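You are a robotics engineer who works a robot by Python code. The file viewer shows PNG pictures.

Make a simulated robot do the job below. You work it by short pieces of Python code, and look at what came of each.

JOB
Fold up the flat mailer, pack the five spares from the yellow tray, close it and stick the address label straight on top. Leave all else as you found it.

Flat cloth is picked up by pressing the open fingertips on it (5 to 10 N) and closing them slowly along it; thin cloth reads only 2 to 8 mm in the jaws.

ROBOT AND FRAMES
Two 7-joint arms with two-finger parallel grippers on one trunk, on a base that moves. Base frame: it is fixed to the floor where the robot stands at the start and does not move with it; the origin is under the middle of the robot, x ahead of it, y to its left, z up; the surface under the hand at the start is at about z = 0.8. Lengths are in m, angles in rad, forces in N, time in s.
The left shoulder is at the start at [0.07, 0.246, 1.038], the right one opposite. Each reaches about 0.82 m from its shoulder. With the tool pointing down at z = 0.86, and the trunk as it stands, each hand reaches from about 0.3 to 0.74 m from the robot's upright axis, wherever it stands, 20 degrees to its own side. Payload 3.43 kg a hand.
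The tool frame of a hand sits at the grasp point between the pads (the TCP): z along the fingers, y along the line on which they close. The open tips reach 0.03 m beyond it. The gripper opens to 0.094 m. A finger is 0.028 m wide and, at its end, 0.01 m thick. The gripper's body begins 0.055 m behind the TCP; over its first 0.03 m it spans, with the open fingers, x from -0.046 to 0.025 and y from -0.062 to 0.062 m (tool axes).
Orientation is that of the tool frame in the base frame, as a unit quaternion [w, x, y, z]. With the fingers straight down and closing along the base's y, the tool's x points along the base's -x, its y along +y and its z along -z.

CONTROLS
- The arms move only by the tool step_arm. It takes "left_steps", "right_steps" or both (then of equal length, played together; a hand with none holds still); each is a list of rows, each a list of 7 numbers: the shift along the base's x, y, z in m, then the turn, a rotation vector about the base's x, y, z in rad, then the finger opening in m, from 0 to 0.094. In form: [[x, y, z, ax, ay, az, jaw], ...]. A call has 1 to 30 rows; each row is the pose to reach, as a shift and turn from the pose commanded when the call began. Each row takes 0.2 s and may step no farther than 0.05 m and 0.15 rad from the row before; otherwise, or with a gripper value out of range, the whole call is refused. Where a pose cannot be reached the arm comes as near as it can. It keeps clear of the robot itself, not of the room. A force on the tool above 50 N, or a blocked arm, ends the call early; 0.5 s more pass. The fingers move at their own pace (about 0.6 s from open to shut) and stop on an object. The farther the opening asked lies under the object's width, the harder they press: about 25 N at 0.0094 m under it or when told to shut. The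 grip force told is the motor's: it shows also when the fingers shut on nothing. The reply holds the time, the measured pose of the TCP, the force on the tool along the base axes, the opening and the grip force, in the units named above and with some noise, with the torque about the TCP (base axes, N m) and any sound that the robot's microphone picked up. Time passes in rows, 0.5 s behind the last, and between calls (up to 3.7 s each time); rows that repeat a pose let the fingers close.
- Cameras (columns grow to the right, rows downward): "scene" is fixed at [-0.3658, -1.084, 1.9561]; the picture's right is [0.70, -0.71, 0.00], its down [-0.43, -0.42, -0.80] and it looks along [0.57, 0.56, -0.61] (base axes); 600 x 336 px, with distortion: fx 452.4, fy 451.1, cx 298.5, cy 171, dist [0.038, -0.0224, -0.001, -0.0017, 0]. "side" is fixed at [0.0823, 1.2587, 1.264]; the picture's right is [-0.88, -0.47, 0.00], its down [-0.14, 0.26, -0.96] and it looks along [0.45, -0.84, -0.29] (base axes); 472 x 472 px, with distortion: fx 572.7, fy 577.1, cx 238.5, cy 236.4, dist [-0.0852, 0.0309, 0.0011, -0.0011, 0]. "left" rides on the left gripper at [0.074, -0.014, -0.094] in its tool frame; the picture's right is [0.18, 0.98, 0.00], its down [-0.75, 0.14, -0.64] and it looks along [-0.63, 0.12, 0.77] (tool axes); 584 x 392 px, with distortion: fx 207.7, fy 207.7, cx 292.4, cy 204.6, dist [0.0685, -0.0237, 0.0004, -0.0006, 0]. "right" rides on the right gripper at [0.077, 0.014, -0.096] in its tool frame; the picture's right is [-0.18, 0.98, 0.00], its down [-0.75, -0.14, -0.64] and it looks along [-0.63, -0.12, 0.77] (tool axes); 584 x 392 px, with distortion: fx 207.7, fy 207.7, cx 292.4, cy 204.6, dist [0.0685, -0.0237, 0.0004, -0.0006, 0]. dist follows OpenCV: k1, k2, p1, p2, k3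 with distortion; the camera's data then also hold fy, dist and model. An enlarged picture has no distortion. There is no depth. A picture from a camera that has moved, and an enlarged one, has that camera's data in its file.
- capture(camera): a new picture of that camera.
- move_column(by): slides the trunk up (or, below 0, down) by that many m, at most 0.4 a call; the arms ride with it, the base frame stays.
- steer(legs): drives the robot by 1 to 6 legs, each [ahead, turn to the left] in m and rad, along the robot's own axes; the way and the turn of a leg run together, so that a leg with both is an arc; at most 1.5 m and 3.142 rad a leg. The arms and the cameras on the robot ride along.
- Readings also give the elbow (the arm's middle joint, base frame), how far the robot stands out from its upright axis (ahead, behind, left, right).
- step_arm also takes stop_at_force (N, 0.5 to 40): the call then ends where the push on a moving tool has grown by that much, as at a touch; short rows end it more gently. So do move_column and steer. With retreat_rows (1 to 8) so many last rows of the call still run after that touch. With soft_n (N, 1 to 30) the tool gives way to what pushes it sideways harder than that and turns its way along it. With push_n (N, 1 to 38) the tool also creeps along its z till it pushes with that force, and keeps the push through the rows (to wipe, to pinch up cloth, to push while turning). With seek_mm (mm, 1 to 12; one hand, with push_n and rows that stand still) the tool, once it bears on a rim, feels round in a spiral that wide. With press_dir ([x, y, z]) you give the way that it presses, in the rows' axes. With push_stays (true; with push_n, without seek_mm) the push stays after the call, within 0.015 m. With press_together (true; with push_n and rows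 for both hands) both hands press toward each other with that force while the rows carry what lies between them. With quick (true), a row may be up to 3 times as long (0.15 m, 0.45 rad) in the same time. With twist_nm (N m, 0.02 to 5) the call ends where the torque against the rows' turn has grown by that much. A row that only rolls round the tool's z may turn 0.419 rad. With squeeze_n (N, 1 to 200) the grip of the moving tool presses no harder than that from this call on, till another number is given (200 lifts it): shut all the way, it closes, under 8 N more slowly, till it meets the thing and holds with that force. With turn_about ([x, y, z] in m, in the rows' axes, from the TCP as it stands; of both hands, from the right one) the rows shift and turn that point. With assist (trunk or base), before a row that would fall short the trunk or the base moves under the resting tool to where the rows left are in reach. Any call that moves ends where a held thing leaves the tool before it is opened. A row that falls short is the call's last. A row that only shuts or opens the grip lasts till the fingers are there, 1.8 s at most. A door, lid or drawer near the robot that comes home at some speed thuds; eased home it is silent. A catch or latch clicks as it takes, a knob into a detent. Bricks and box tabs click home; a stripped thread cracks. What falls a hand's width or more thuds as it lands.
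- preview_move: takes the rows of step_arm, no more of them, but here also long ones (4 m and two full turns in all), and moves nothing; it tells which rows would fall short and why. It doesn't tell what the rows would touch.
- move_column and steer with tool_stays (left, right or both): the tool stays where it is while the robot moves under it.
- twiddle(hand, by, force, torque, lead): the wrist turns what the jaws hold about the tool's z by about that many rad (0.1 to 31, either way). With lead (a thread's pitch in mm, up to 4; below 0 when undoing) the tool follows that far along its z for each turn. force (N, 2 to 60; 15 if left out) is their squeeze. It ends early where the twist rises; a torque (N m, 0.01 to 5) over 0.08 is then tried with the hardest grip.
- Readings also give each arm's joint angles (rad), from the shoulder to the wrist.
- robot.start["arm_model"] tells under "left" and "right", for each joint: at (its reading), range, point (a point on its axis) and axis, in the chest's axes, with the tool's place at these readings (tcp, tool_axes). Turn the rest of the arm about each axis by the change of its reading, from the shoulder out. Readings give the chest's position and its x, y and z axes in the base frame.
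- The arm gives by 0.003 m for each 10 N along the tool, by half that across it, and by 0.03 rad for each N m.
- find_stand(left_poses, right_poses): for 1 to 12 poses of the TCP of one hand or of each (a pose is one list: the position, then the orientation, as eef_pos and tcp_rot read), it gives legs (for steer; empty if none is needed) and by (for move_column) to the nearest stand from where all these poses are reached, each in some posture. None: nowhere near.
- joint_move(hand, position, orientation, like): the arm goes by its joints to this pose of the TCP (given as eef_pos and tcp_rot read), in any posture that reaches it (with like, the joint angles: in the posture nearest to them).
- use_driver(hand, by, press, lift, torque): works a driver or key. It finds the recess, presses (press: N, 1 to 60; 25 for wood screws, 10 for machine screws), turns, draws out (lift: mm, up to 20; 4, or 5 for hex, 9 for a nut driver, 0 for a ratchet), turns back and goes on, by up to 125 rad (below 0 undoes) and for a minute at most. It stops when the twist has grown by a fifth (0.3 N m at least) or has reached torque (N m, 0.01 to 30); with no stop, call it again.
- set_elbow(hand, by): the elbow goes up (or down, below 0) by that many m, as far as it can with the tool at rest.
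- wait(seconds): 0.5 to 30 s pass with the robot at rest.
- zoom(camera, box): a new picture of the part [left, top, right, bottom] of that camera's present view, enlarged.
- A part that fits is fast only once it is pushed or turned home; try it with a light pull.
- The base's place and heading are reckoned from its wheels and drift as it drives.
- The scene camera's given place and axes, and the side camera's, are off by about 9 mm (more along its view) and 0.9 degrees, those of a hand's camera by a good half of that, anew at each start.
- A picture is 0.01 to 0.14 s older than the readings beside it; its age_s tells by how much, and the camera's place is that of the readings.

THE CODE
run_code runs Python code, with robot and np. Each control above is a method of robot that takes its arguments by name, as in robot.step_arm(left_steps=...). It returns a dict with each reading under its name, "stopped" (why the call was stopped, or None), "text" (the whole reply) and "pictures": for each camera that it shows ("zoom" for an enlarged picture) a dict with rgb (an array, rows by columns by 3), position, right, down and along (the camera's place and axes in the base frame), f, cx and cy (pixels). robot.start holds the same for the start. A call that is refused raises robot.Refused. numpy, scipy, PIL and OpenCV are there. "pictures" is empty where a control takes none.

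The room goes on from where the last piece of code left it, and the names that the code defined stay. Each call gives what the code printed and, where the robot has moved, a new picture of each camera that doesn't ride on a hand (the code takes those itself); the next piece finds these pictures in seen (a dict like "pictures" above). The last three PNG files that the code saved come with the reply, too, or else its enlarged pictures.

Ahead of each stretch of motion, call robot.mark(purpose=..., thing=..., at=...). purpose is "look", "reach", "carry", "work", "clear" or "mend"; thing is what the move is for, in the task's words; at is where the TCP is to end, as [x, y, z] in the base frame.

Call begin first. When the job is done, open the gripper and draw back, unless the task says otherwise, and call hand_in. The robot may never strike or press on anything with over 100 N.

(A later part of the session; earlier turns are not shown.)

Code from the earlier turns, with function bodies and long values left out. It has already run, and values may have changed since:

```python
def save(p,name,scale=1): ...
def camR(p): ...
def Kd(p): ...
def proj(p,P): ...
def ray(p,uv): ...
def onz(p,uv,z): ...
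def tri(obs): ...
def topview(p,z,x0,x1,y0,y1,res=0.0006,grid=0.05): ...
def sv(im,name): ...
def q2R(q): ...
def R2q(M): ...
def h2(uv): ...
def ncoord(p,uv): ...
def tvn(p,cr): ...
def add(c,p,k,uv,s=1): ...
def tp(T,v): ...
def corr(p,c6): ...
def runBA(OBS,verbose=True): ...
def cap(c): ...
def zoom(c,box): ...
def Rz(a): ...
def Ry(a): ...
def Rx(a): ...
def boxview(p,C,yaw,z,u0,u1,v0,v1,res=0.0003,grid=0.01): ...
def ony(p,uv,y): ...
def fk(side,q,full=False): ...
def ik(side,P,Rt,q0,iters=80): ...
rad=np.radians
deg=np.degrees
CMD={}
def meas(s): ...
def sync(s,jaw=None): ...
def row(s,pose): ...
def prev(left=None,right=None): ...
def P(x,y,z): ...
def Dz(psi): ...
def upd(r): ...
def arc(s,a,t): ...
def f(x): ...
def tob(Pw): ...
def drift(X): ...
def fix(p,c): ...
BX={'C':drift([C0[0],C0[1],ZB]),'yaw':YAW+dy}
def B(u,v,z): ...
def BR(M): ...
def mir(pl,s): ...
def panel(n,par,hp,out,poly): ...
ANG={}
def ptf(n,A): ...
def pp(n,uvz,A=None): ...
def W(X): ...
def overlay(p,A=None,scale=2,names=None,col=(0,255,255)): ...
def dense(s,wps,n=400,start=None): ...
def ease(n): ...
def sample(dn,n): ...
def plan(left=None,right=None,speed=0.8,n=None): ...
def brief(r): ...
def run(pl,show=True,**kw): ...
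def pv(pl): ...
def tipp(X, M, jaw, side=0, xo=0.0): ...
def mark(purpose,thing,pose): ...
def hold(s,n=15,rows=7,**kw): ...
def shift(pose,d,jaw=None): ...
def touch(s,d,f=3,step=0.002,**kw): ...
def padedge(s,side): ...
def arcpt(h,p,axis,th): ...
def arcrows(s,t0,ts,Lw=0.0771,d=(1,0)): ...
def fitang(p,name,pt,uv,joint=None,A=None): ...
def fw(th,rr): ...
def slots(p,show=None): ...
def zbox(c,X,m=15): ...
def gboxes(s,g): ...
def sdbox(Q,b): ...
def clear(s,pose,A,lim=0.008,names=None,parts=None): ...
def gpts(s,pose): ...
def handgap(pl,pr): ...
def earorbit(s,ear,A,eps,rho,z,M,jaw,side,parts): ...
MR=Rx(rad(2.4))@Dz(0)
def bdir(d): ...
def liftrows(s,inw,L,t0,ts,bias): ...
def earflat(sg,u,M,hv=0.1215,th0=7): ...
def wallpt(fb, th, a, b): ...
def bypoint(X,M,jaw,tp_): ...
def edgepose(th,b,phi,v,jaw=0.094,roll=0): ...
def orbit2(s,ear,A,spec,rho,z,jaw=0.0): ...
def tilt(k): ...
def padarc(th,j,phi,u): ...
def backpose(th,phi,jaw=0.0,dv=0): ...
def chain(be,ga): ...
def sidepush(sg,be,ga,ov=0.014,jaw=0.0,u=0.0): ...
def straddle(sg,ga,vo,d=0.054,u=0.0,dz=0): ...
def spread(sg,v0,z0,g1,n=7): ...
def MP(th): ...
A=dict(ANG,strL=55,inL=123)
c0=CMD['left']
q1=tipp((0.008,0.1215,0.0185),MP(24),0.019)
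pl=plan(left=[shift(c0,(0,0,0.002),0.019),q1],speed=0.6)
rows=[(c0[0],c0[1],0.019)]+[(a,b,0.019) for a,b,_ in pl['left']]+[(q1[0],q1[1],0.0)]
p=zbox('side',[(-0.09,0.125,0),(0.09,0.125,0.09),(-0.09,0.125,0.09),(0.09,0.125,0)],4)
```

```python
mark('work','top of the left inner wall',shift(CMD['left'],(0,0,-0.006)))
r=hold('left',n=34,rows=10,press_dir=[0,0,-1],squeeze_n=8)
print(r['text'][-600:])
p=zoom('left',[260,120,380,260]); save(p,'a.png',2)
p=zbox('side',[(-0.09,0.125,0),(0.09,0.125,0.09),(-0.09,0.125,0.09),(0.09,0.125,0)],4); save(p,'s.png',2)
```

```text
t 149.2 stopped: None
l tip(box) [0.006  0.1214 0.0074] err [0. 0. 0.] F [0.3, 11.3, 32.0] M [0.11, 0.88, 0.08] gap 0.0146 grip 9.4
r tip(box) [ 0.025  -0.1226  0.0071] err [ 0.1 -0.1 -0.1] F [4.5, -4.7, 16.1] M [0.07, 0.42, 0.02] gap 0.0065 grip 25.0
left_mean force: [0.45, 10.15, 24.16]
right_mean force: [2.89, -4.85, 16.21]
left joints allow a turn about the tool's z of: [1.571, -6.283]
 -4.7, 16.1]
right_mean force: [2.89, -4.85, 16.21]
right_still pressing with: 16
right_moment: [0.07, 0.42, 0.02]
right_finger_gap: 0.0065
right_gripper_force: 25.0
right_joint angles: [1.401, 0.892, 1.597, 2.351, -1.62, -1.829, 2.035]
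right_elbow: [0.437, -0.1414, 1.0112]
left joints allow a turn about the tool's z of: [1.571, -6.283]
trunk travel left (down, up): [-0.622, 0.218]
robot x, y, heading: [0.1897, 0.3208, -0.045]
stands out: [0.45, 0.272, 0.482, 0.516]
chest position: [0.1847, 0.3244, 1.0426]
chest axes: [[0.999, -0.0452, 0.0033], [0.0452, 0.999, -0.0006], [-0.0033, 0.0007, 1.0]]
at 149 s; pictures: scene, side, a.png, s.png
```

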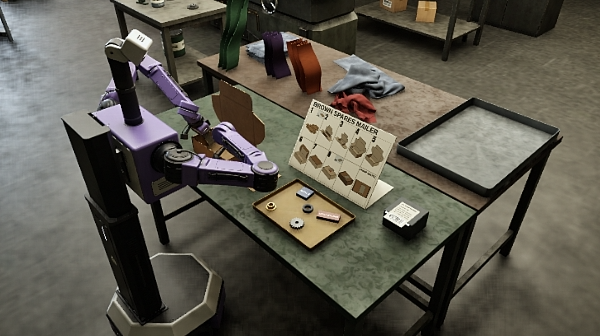

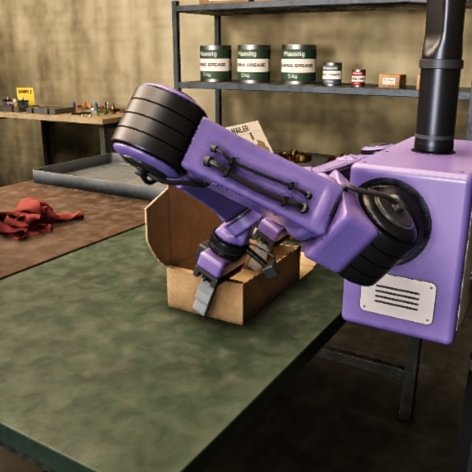

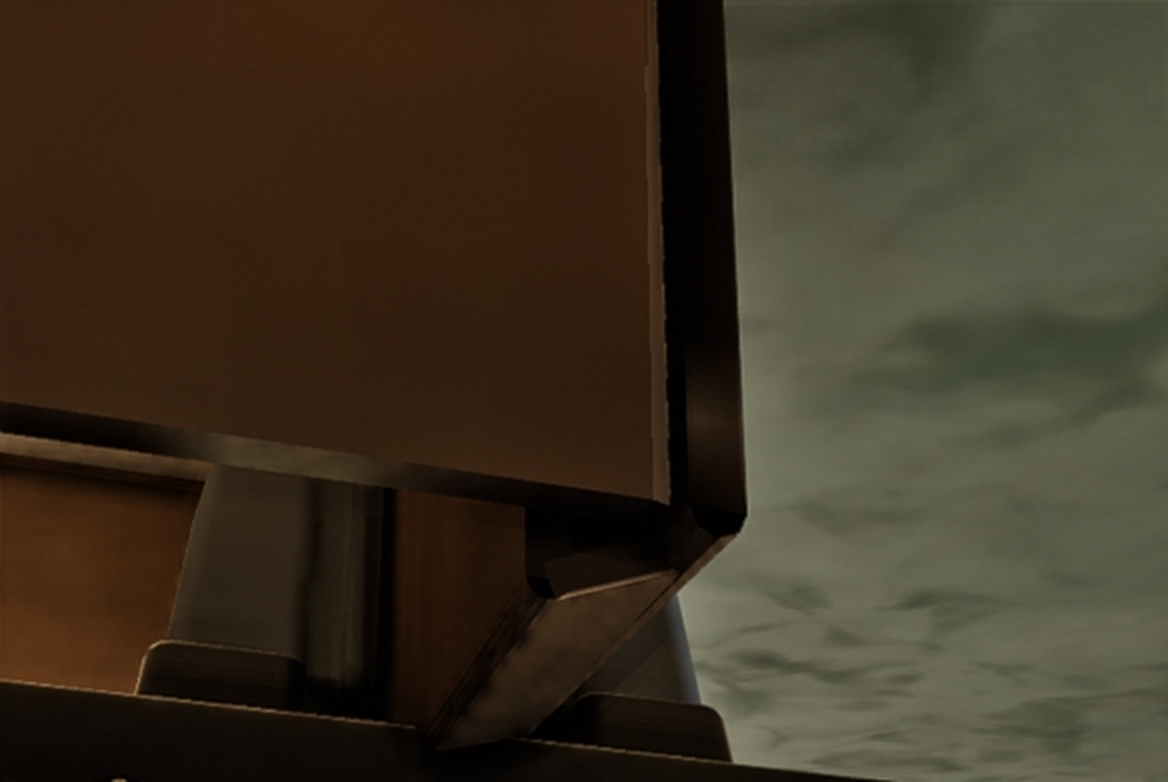

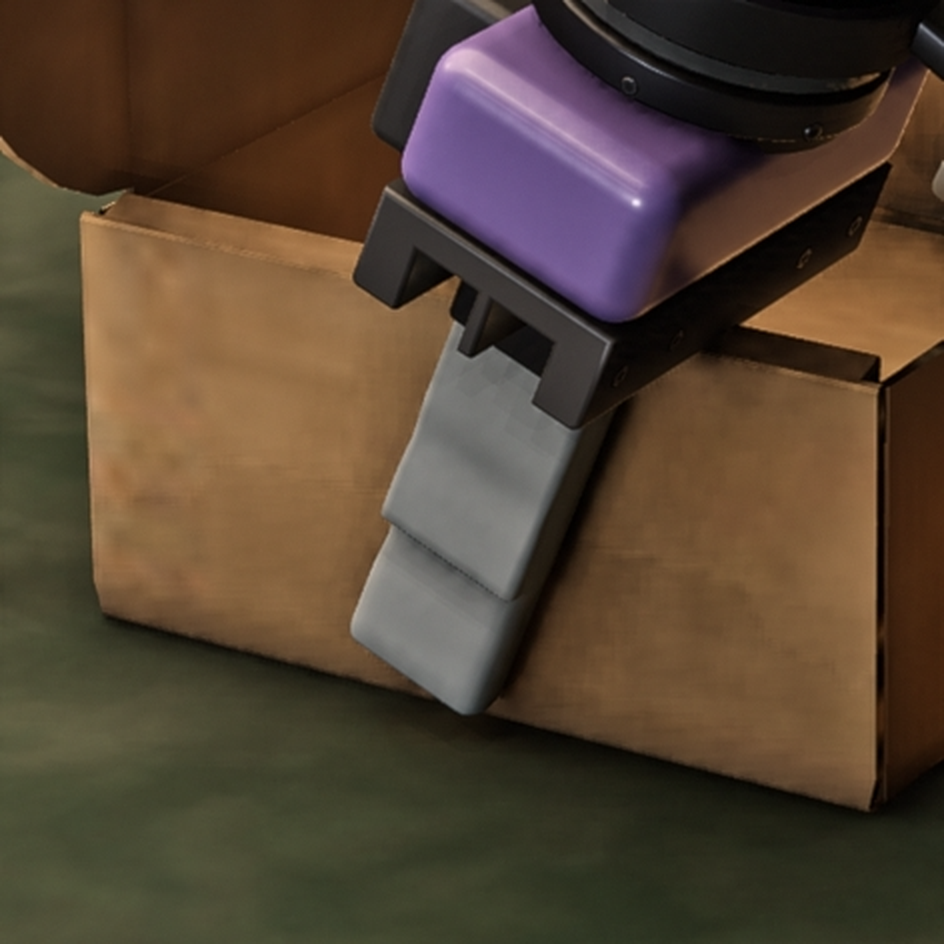

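```python
def ang(s):
    p,Rm=meas(s); M=Rz(-BX['yaw'])@Rm
    return 'z',M[:,2].round(4),'y',M[:,1].round(4),'roll(tip out +v) %.2f'%deg(np.arcsin(M[1,2])),'yaw %.2f'%deg(np.arcsin(-M[0,1]))
print(ang('left')); print(ang('right'))
r=upd(robot.wait(seconds=0.5)); print(brief(r)); print(ang('left'))
p=zbox('scene',[(-0.09,0.125,0),(0.09,0.125,0.09),(-0.09,0.0,0.09),(0.09,0.0,0)],4); save(p,'s.png',2)
p=cap('right'); save(p,'r.png',2)
```

```text
('z', array([ 0.3883, -0.0023, -0.9215]), 'y', array([-0.0032,  1.    , -0.0039]), 'roll(tip out +v) -0.13', 'yaw 0.18')
('z', array([ 0.4624, -0.0036, -0.8866]), 'y', array([ 0.0066,  1.    , -0.0006]), 'roll(tip out +v) -0.21', 'yaw -0.38')
t 149.7 stopped: None
l tip(box) [0.006  0.1214 0.0072] err [ 0.   0.  -0.1] F [0.3, 11.4, 33.7] M [0.09, 0.89, 0.0] gap 0.0145 grip 9.2
r tip(box) [ 0.0249 -0.1226  0.0071] err [ 0.  -0.1 -0.1] F [4.1, -5.7, 16.8] M [0.07, 0.28, 0.04] gap 0.0065 grip 25.1
left_mean force: [0.55, 10.34, 32.94]
right_mean force: [3.67, -3.85, 15.93]
('z', array([ 0.3865, -0.0024, -0.9223]), 'y', array([-0.0032,  1.    , -0.0039]), 'roll(tip out +v) -0.14', 'yaw 0.18')
at 150 s; pictures: scene, side, s.png, r.png
```

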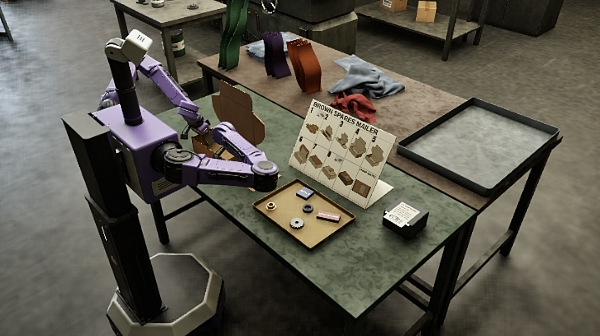

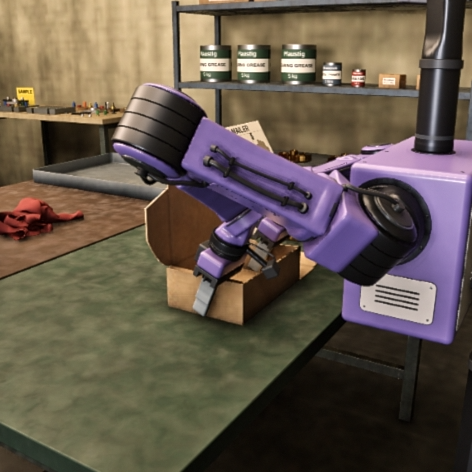

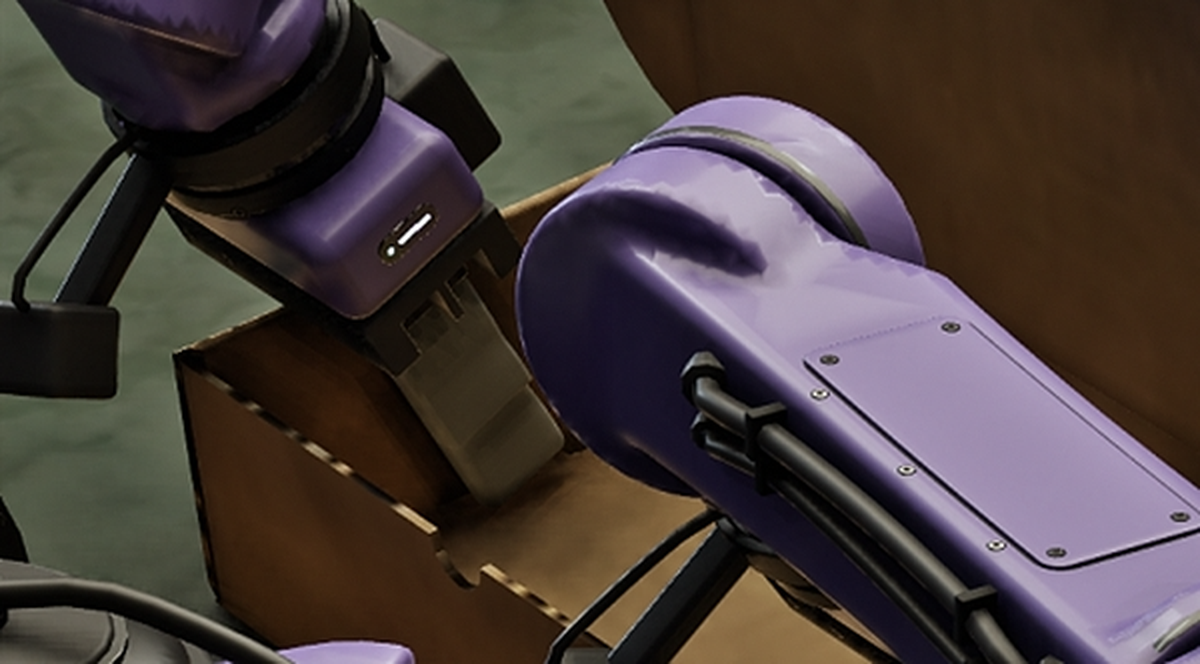

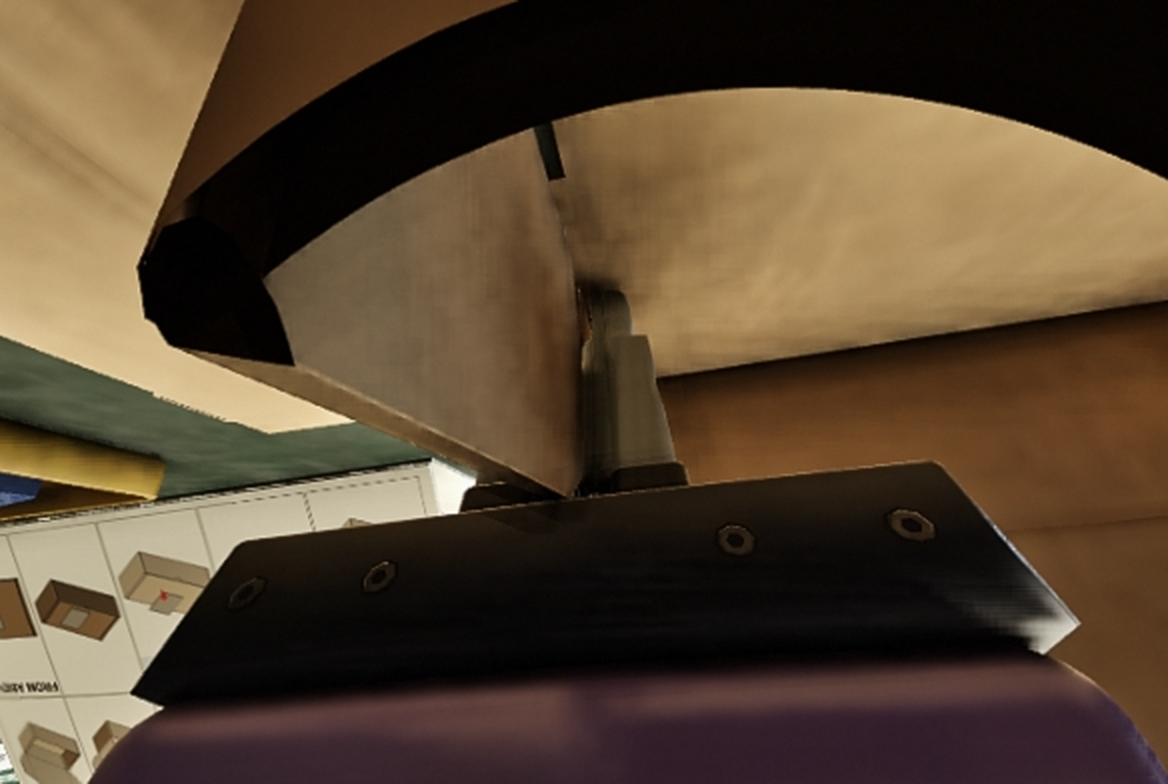

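```python
CMD['left']=tipp((0.008,0.1215,0.0072),MP(24),0.0)
q=tipp((0.011,0.1258,0.012),Rx(rad(3))@MP(30),0.0)
pl=plan(left=[q],n=4); rows=[CMD['left']]+pl['left']+[q]
mark('work','left inner wall of the mailer',q)
r=run({'left':rows},push_n=6,press_dir=[0,0,-1],push_stays=True,squeeze_n=13); print(ang('left'))
CMD['left']=q
q2=shift(q,(0,0.0012,0))
r=run({'left':[shift(q,(0,0.0012*min(1,i/3),0)) for i in range(1,10)]},push_n=37,press_dir=[0,0,-1],push_stays=True); print(ang('left'))
print([l for l in r['text'].split('\n') if 'sound' in l or 'click' in l])
p=zoom('left',[260,120,380,260]); save(p,'a.png',2)
p=zbox('side',[(-0.09,0.125,0),(0.09,0.125,0.09),(-0.09,0.125,0.09),(0.09,0.125,0)],4); save(p,'s.png',2)
```

```text
t 151.2 stopped: None
l tip(box) [0.0105 0.1232 0.0109] err [0. 0. 0.] F [2.5, 0.5, 9.4] M [-0.54, 1.36, -0.07] gap 0.0141 grip 12.0
r tip(box) [ 0.0249 -0.1221  0.0071] err [ 0.   0.2 -0.1] F [0.6, 0.8, 15.9] M [0.01, 0.0, 0.04] gap 0.0065 grip 25.1
left joints allow a turn about the tool's z of: [2.094, -6.283]
('z', array([ 0.4622,  0.0246, -0.8865]), 'y', array([0.0034, 0.9996, 0.0295]), 'roll(tip out +v) 1.41', 'yaw -0.19')
t 153.2 stopped: None
l tip(box) [0.0107 0.123  0.0105] err [0. 0. 0.] F [4.3, 4.2, 36.6] M [-0.46, 1.37, 0.08] gap 0.0140 grip 11.6
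r tip(box) [ 0.0249 -0.1222  0.0071] err [ 0.   0.2 -0.1] F [3.5, 0.6, 15.5] M [0.04, 0.33, 0.01] gap 0.0065 grip 24.8
left_mean force: [6.65, 4.21, 36.2]
right_mean force: [2.01, -0.1, 16.72]
left joints allow a turn about the tool's z of: [2.269, -6.283]
heard: click, click
('z', array([ 0.4656,  0.0231, -0.8847]), 'y', array([0.0019, 0.9996, 0.0271]), 'roll(tip out +v) 1.32', 'yaw -0.11')
['heard: click, click']
at 153 s; pictures: scene, side, a.png, s.png
```

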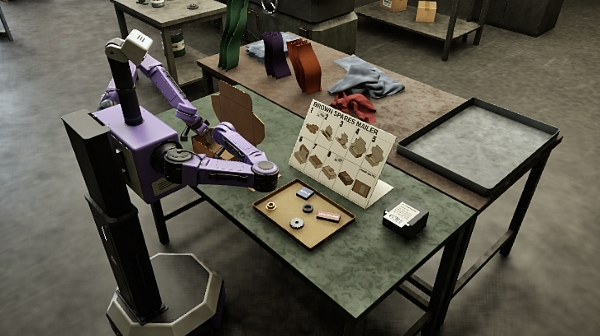

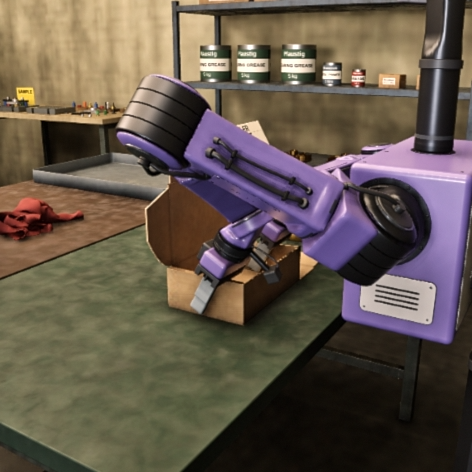

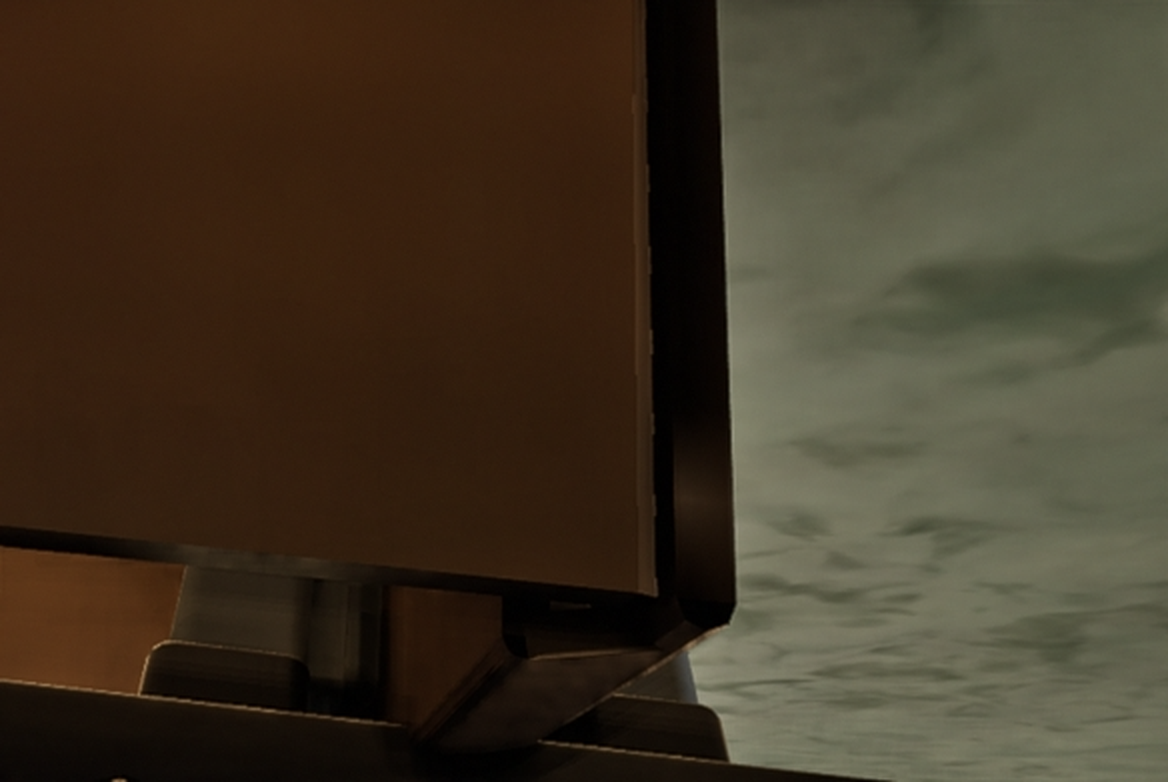

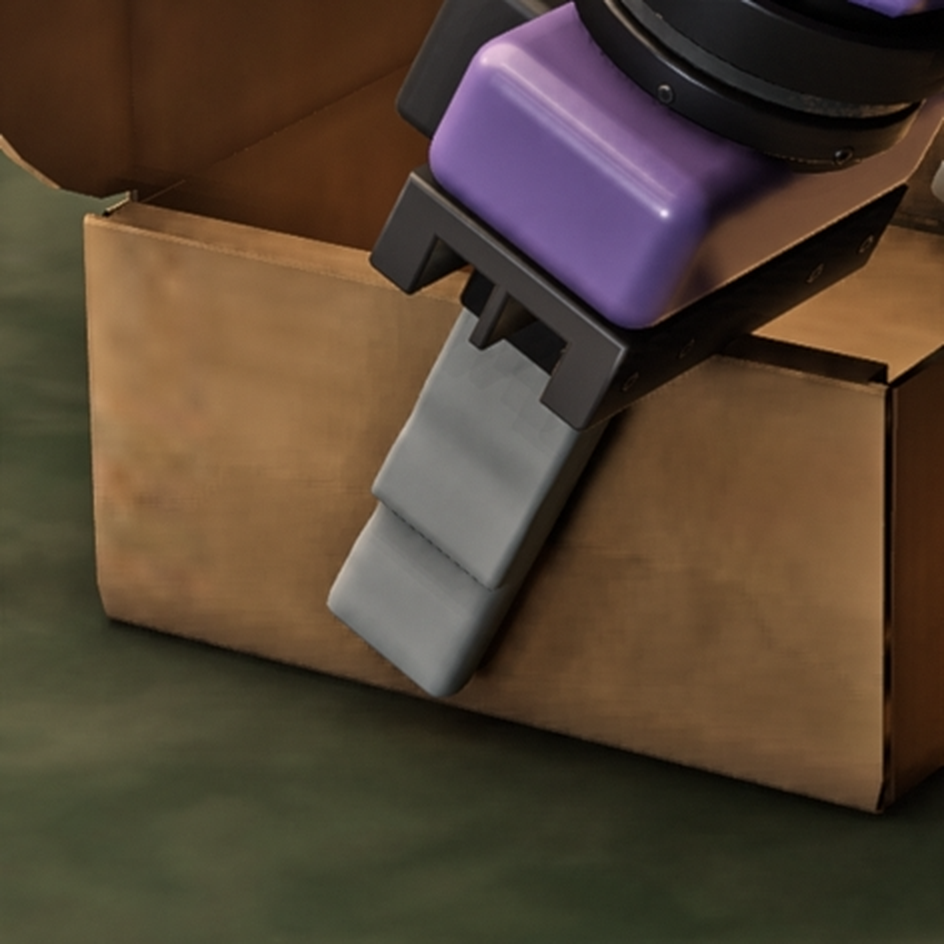

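```python
CMD['left']=q2
qh=tipp((0.011,0.1245,0.012),Rx(rad(1.5))@MP(29),0.0)
mark('work','mailer (hold it down by its left wall)',qh)
r=run({'left':plan(left=[qh],n=3)['left']+[qh]},push_n=18,press_dir=[0,0,-1],push_stays=True,squeeze_n=200); print(ang('left'))
HOLDL=qh   # true lateral command of the left hand
sync('right'); cR=CMD['right']; CMD['right']=shift(cR,(0,0,-0.0065))
Mr=Rz(-BX['yaw'])@cR[1]
w0=shift(cR,(0,0,0.001),0.022)
w1=tipp((0.006,-0.1228,0.05),MP(24),0.022)
w2=tipp((-0.005,-0.128,0.094),MP(14),0.03)
w3=tipp((0,-0.185,0.098),MP(3),0.06)
w4=tipp((0,-0.240,0.05),MR,0.094)
w5=tipp((0,-0.291,0.004),MR,0.094,side=-1)
pl=plan(right=[w0,w1,w2,w3,w4,w5],speed=0.6)
A=dict(ANG)
for i,ps in enumerate(pl['right']): print(i,tob(ps[0]+0.03*ps[1][:,2])[0].round(3),round(ps[2],3),[c for c in clear('right',ps,A,0.004)])
print(pv(pl))
```

```text
t 154.2 stopped: None
l tip(box) [0.0105 0.1225 0.0104] err [0. 0. 0.] F [3.4, 2.1, 17.9] M [-0.37, 1.51, -0.1] gap 0.0133 grip 25.2
r tip(box) [ 0.0249 -0.1222  0.0071] err [ 0.   0.2 -0.1] F [0.2, 1.8, 15.0] M [0.04, -0.2, 0.02] gap 0.0065 grip 24.8
left joints allow a turn about the tool's z of: [2.269, -6.283]
('z', array([ 0.4623,  0.0133, -0.8866]), 'y', array([-0.003 ,  0.9999,  0.0135]), 'roll(tip out +v) 0.76', 'yaw 0.17')
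0 [ 0.025 -0.122  0.003] 0.011 [('base', 'tipp', -2.0), ('base', 'tipm', 1.2), ('front', 'cam', -3.4), ('ebR', 'tipm', -0.4), ('ebR', 'finm', -0.4), ('efR', 'tipm', 2.3), ('efR', 'finm', -4.4), ('efR', 'carm', -3.2), ('efR', 'house', -4.3), ('efR', 'cam', -3.5), ('outR', 'tipm', -2.9)]
1 [ 0.019 -0.122  0.021] 0.022 [('efR', 'tipm', 1.2), ('efR', 'finm', 1.2)]
2 [ 0.007 -0.123  0.046] 0.022 [('efR', 'tipm', 1.6), ('efR', 'finm', 3.1)]
3 [ 0.    -0.124  0.072] 0.025 []
4 [-0.004 -0.127  0.093] 0.029 []
5 [-0.004 -0.141  0.096] 0.04 []
6 [-0.001 -0.168  0.098] 0.052 []
7 [ 0.    -0.195  0.096] 0.065 []
8 [ 0.    -0.218  0.082] 0.077 []
9 [ 0.    -0.236  0.061] 0.088 []
10 [ 0.    -0.242  0.034] 0.094 []
11 [ 0.    -0.244  0.014] 0.094 []
12 [ 0.    -0.244  0.006] 0.094 []
every row is in reach
at 154 s; pictures: scene, side
```

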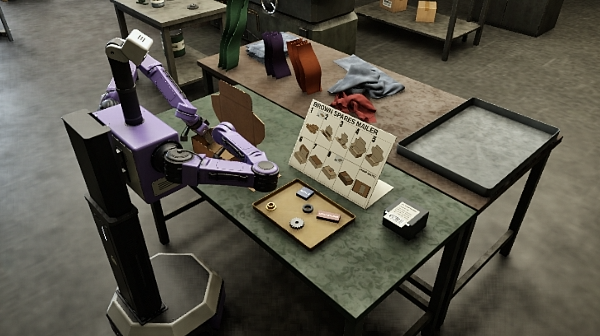

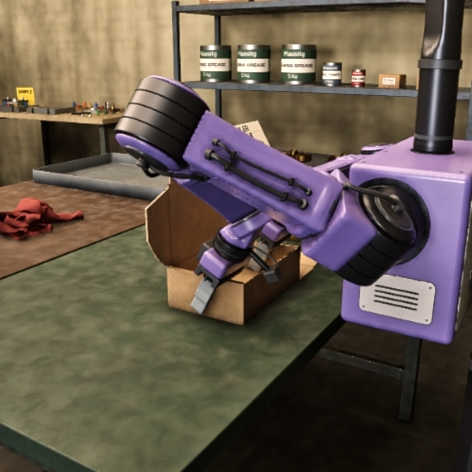

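```python
c=CMD['right']
rows=[(c[0],c[1],0.022)]+[(a,b,max(j,0.022)) for a,b,j in pl['right']]
mark('reach','right side wall of the mailer',w5)
r=run({'right':rows})
p=cap('right'); sv(overlay(p,ANG,2,names=['inR','strR','outR','slotRF','slotRN','efR','ebR']),'r.png')
p=zbox('side',[(-0.09,0.125,0),(0.09,0.125,0.09),(-0.09,-0.29,0.09),(0.09,-0.29,0)],4); sv(overlay(p,ANG,2,names=['front','back','efR','ebR','outL']),'s.png')
```

```text
t 157.8 stopped: None
l tip(box) [0.01   0.1235 0.0118] err [-0.4  1.1  1.4] F [0.2, 2.1, 17.7] M [-0.29, 0.64, 0.18] gap 0.0134 grip 24.5
r tip(box) [-0.0002 -0.2447  0.0054] err [-0.3 -0.8 -0.5] F [0.1, 0.2, -0.1] M [0.0, 0.03, -0.04] gap 0.0937 grip 0.0
right joints allow a turn about the tool's z of: [1.571, -4.712]
at 158 s; pictures: scene, side, r.png, s.png
```

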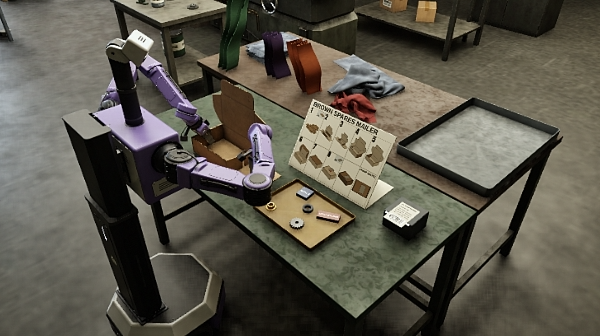

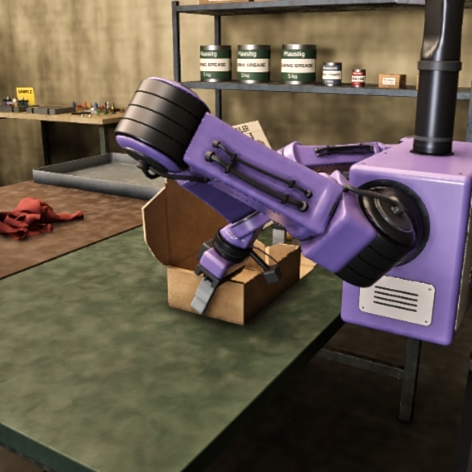

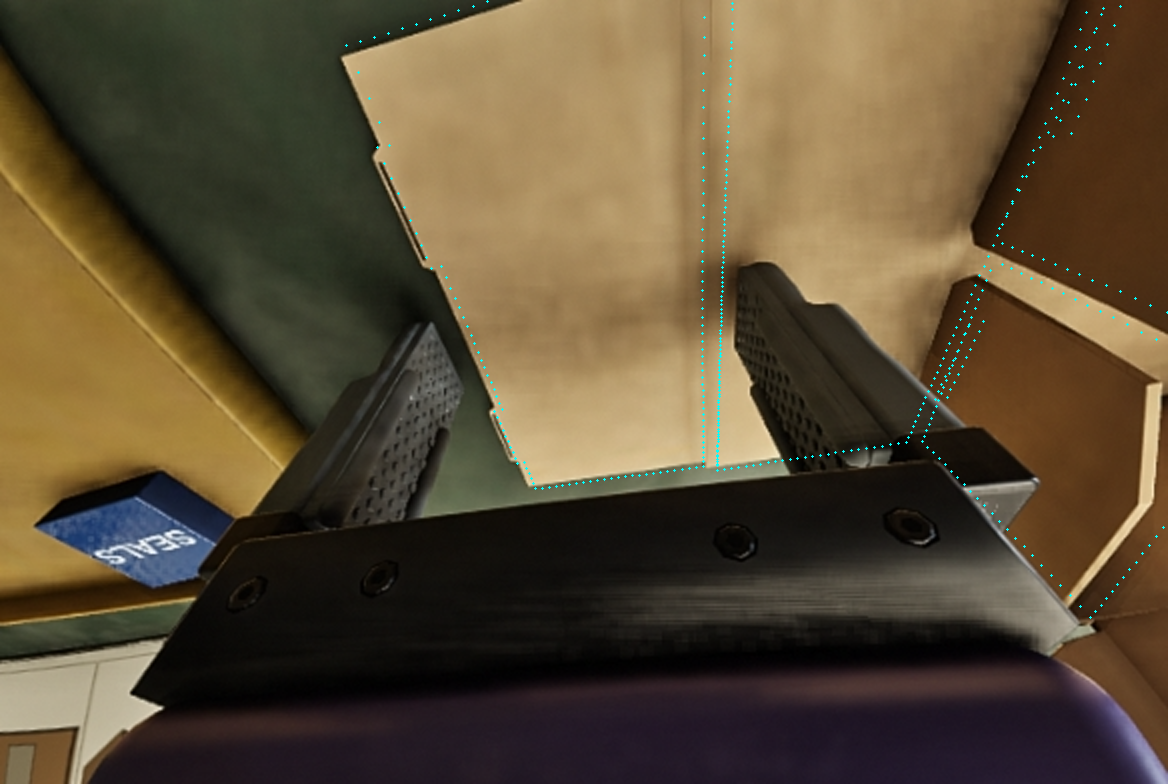

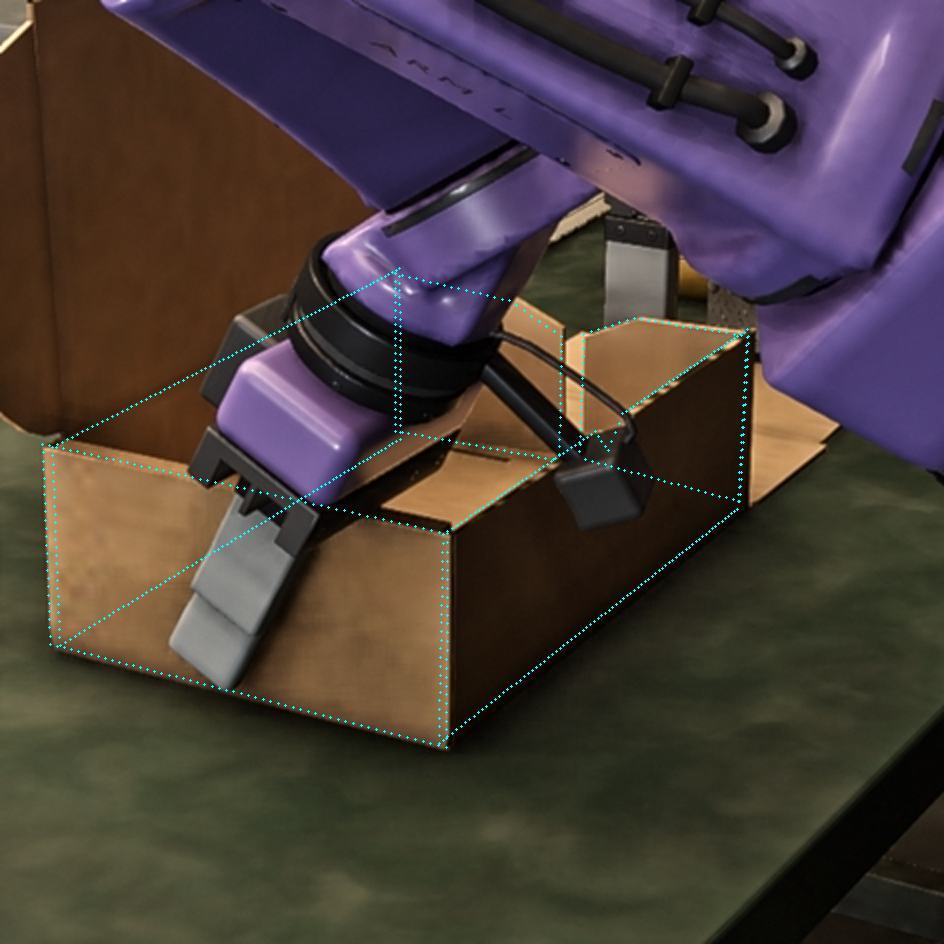

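```python
mark('reach','edge of the right side wall',tipp((0,-0.2835,-0.003),MR,0.094,side=-1))
r=touch('right',(0,0,-0.010),f=4,step=0.002)
print(padedge('right',-1))
e=np.ravel(padedge('right',-1))
r=touch('right',(0,-0.2825-e[1],0),f=6,step=0.002)
print(padedge('right',-1))
p=zoom('right',[150,100,330,260]); save(p,'r.png',2)
```

```text
t 159.5 stopped: stopped in row 5 (right hand): the force on the tool changed by as much as was asked; the commanded pose now lies on the row's line, as far along as the tool got
l tip(box) [0.01   0.1234 0.0117] err [-0.4  1.   1.3] F [1.0, 1.3, 18.3] M [-0.36, 0.84, -0.04] gap 0.0134 grip 25.0
r tip(box) [ 0.0006 -0.2439  0.0001] err [0. 0. 0.] F [0.6, 0.0, -0.3] M [-0.02, 0.0, 0.03] gap 0.0937 grip 0.0
right joints allow a turn about the tool's z of: [1.571, -4.712]
stopped in row 5 (right hand): the force on the tool changed by as much as was asked; the commanded pose now lies on the row's line, as far along as the tool got
[ 0.0006 -0.2907 -0.0019]
t 160.7 stopped: None
l tip(box) [0.01   0.1234 0.0116] err [-0.4  1.   1.3] F [1.2, 5.1, 15.3] M [-0.48, 0.98, -0.13] gap 0.0134 grip 25.0
r tip(box) [ 0.0005 -0.2382 -0.0015] err [-0.2 -2.3 -1.6] F [-2.3, -5.6, 2.2] M [-0.27, 0.1, -0.07] gap 0.0937 grip 0.1
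right joints allow a turn about the tool's z of: [1.571, -4.712]
[ 0.0004 -0.285  -0.0033]
at 161 s; pictures: scene, side, r.png
```

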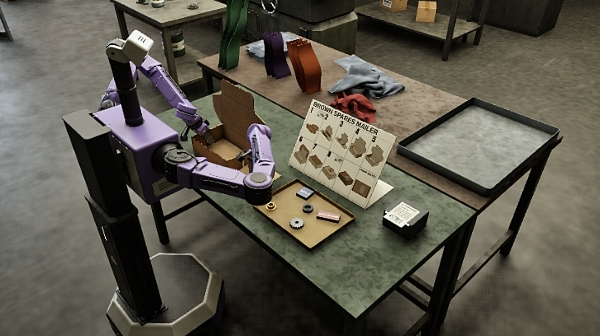

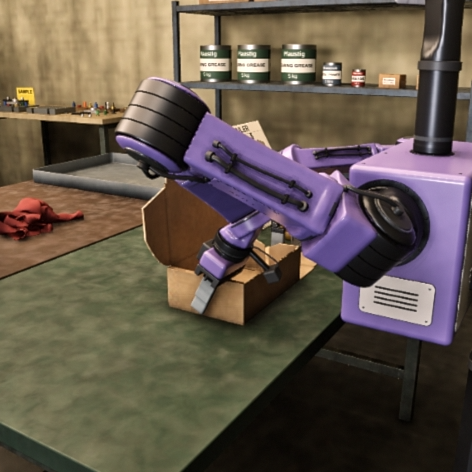

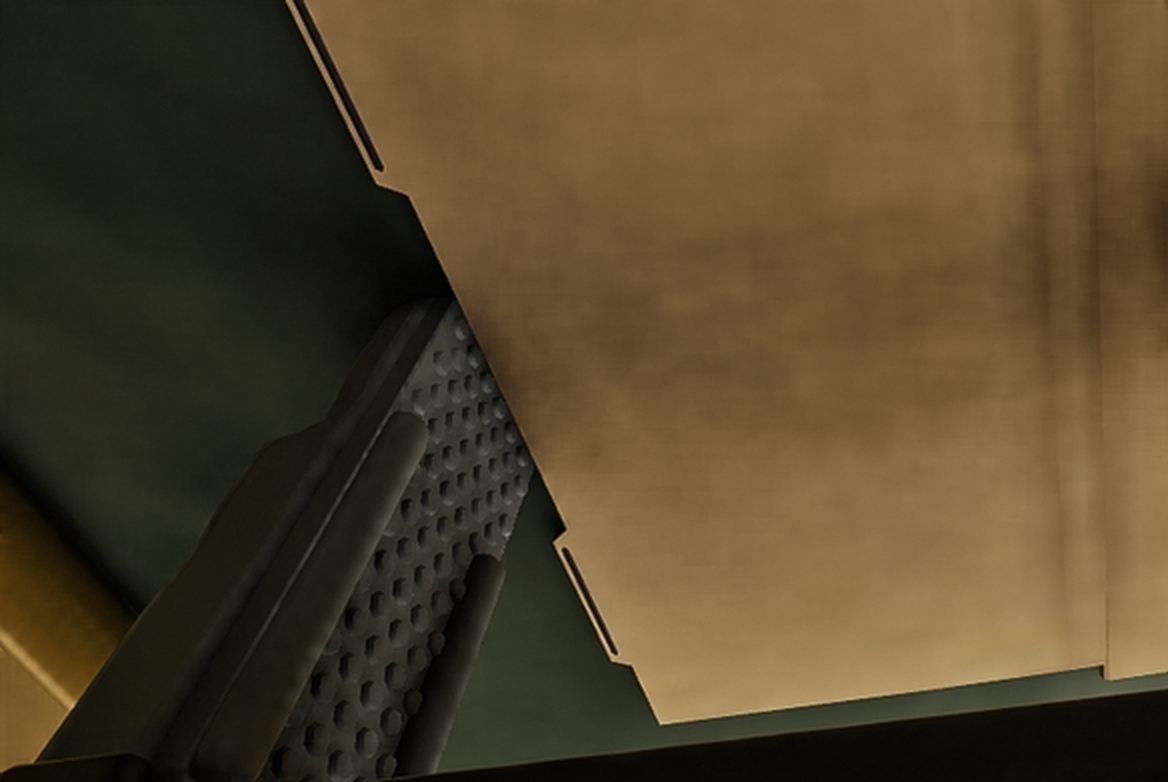

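```python
rows=[shift(q_,(0,0.0006,0)) for q_ in liftrows('right',(0,1),0.079,0,(0,2,5,9,14,20,26,32,37,40,45,51,56),0.002)]
mark('work','right side wall of the mailer',rows[-1])
r=run({'right':rows}); print(padedge('right',-1))
p=cap('right'); sv(overlay(p,dict(ANG,outR=0,strR=10,inR=46,back=86),2,names=['inR','strR','outR']),'r.png')
```

```text
t 163.7 stopped: None
l tip(box) [0.0098 0.1236 0.0116] err [-0.5  1.2  1.3] F [0.9, 4.1, 16.3] M [-0.44, 0.9, -0.03] gap 0.0134 grip 24.6
r tip(box) [ 0.0002 -0.2004  0.0664] err [-0.5 -1.4  0.1] F [-0.1, -4.8, 4.5] M [-0.34, 0.01, 0.03] gap 0.0937 grip 0.1
right joints allow a turn about the tool's z of: [1.396, -5.236]
[ 0.0002 -0.2473  0.0648]
at 164 s; pictures: scene, side, r.png
```

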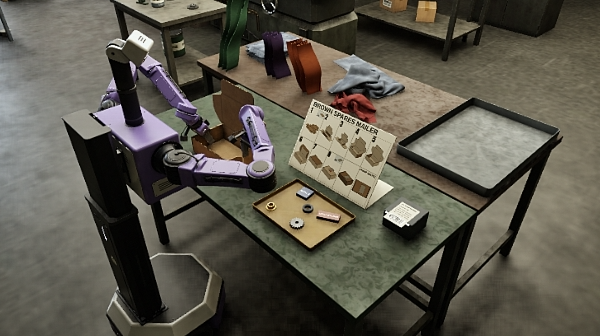

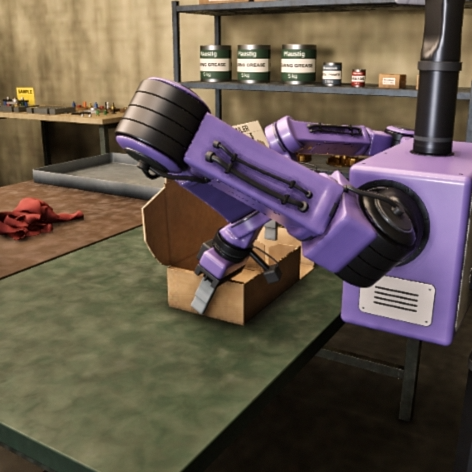

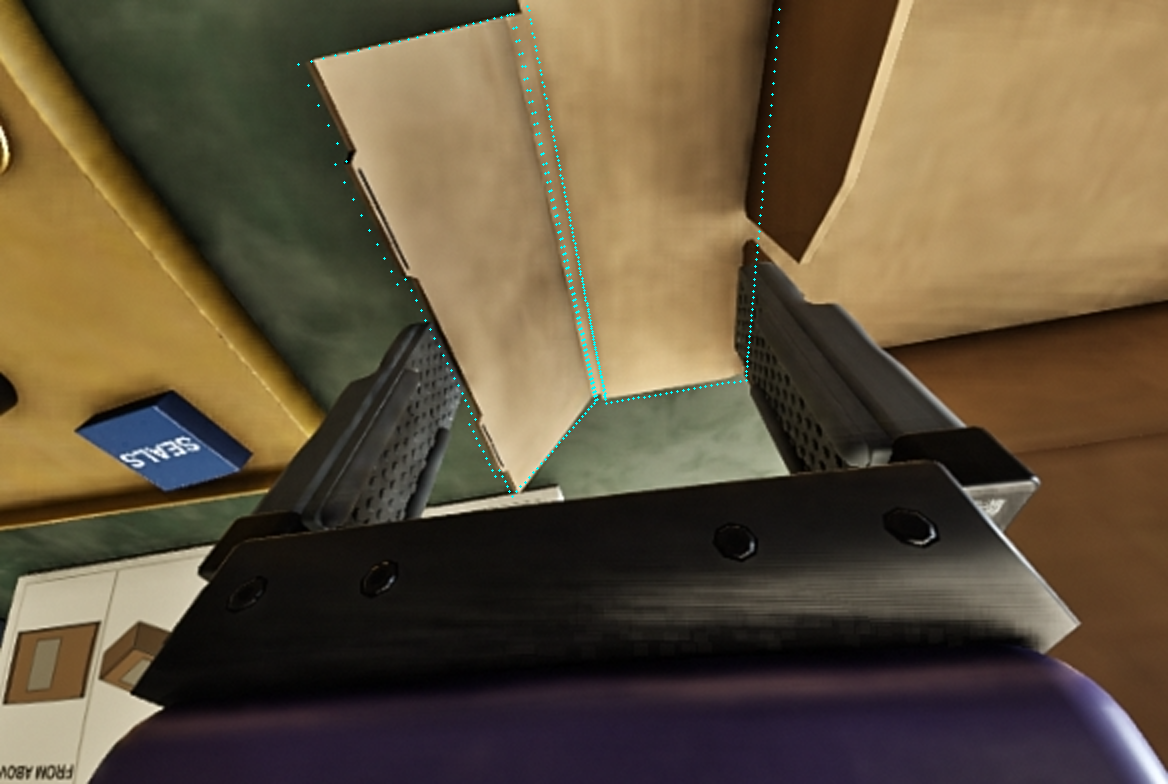

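```python
wa=tipp((0,-0.245,0.068),MR,0.075); wb=tipp((0,-0.293,0.058),Dz(0),0.0); wc=tipp((0,-0.302,0.03),Dz(0),0.0); wd=tipp((0,-0.298,0.006),Dz(0),0.0)
pl=plan(right=[wa,wb,wc,wd],speed=0.5)
for ps in pl['right']: print(tob(ps[0]+0.03*ps[1][:,2])[0].round(3),round(ps[2],3))
mark('reach','outside of the right side wall',wd)
r=run(pl)
p=cap('right'); sv(overlay(p,dict(ANG,outR=0,strR=3,inR=12,back=86),2,names=['inR','strR','outR']),'r.png')
```

```text
[ 0.    -0.21   0.067] 0.09
[ 0.    -0.233  0.068] 0.081
[-0.    -0.252  0.068] 0.066
[-0.    -0.266  0.067] 0.048
[-0.    -0.278  0.064] 0.03
[-0.    -0.287  0.061] 0.011
[-0.    -0.297  0.051] 0.0
[-0.    -0.302  0.028] 0.0
[ 0.    -0.3    0.013] 0.0
[ 0.    -0.298  0.006] 0.0
t 166.2 stopped: None
l tip(box) [0.0099 0.1232 0.0117] err [-0.6  0.9  1.3] F [-3.1, 2.4, 17.2] M [-0.41, 0.13, 0.02] gap 0.0134 grip 25.7
r tip(box) [-0.001  -0.2979  0.0049] err [-0.9  0.  -1.1] F [0.4, -0.5, -1.0] M [0.03, 0.03, -0.02] gap 0.0000 grip 19.8
right joints allow a turn about the tool's z of: [1.571, -4.363]
at 166 s; pictures: scene, side, r.png
```

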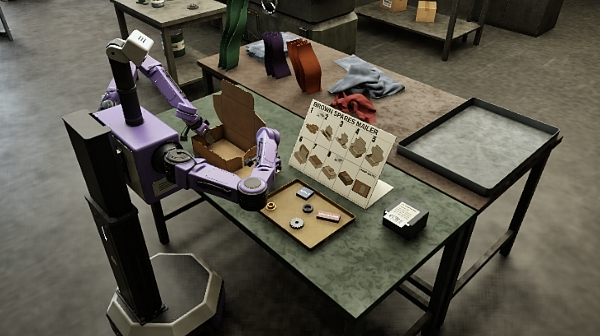

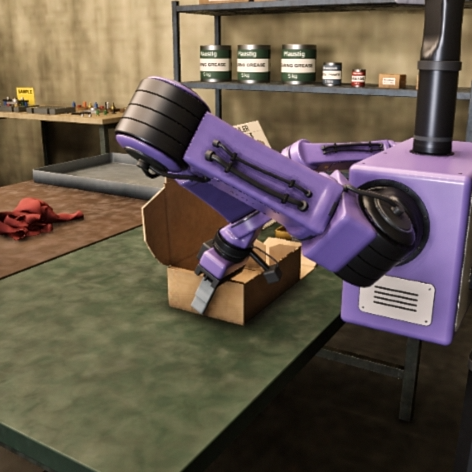

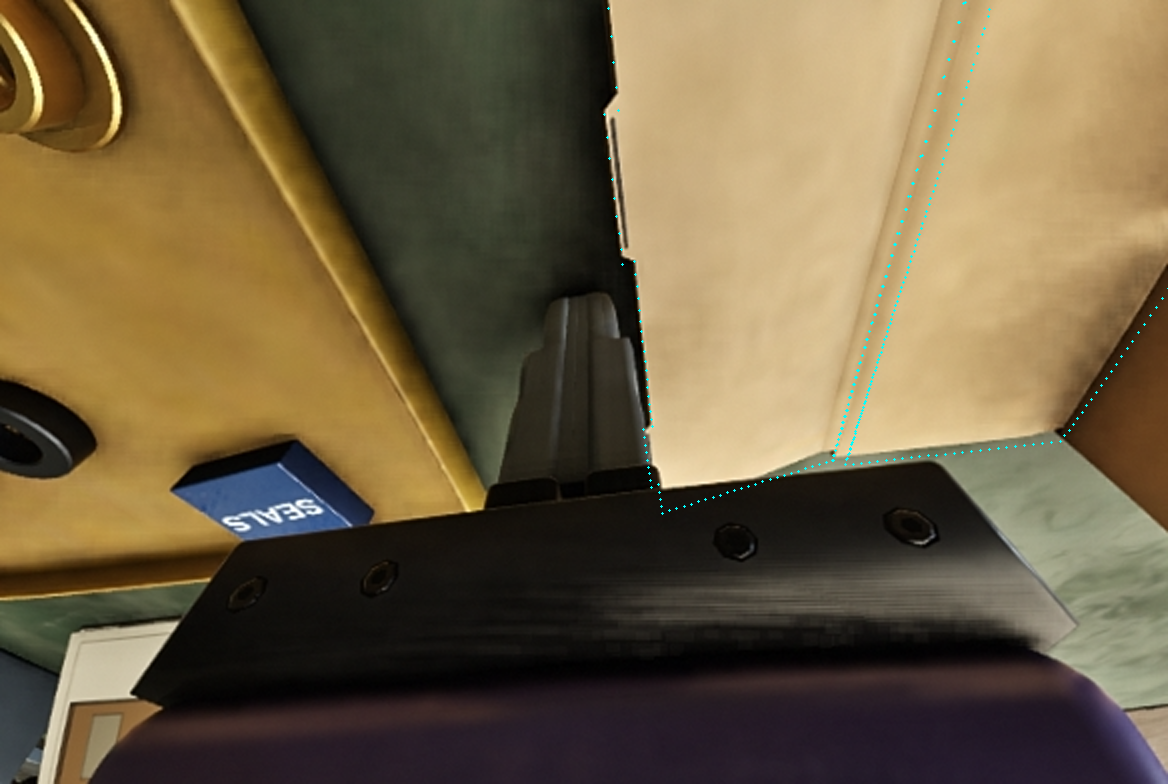

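```python
PR1=p
path=[sidepush(-1,b_,g_) for b_,g_ in [(0,16),(2,28),(8,36),(18,40),(30,42),(45,42),(60,42),(72,43),(80,48),(88,56),(90,67),(90,80)]]
pl=plan(right=path,speed=0.3)
print(len(pl['right']),pv(pl), min(handgap(meas('left')+(0.013,),q_)[0] for q_ in pl['right']))
mark('work','right side wall of the mailer',path[-1])
r=run(pl)
A=dict(ANG,outR=90,strR=25,inR=55,back=86)
p=cap('right'); PR2=p; sv(overlay(p,A,2,names=['inR','strR','outR']),'r.png')
p=zbox('scene',[(-0.09,0.125,0),(0.09,0.125,0.09),(-0.09,-0.2,0.0),(0.09,-0.2,0.15)],4); sv(overlay(p,A,2,names=['inR','strR','outR','back','ebR']),'s.png')
```

```text
23 every row is in reach 90.8
t 171.4 stopped: None
l tip(box) [0.0098 0.123  0.0118] err [-0.7  0.7  1.4] F [1.3, 2.8, 20.3] M [-0.39, 1.24, -0.11] gap 0.0134 grip 25.3
r tip(box) [ 0.0003 -0.0691  0.0948] err [0.4 0.6 1.5] F [1.1, -0.6, 2.0] M [-0.01, -0.01, 0.02] gap 0.0000 grip 18.7
right joints allow a turn about the tool's z of: [2.443, -5.585]
at 171 s; pictures: scene, side, r.png, s.png
```

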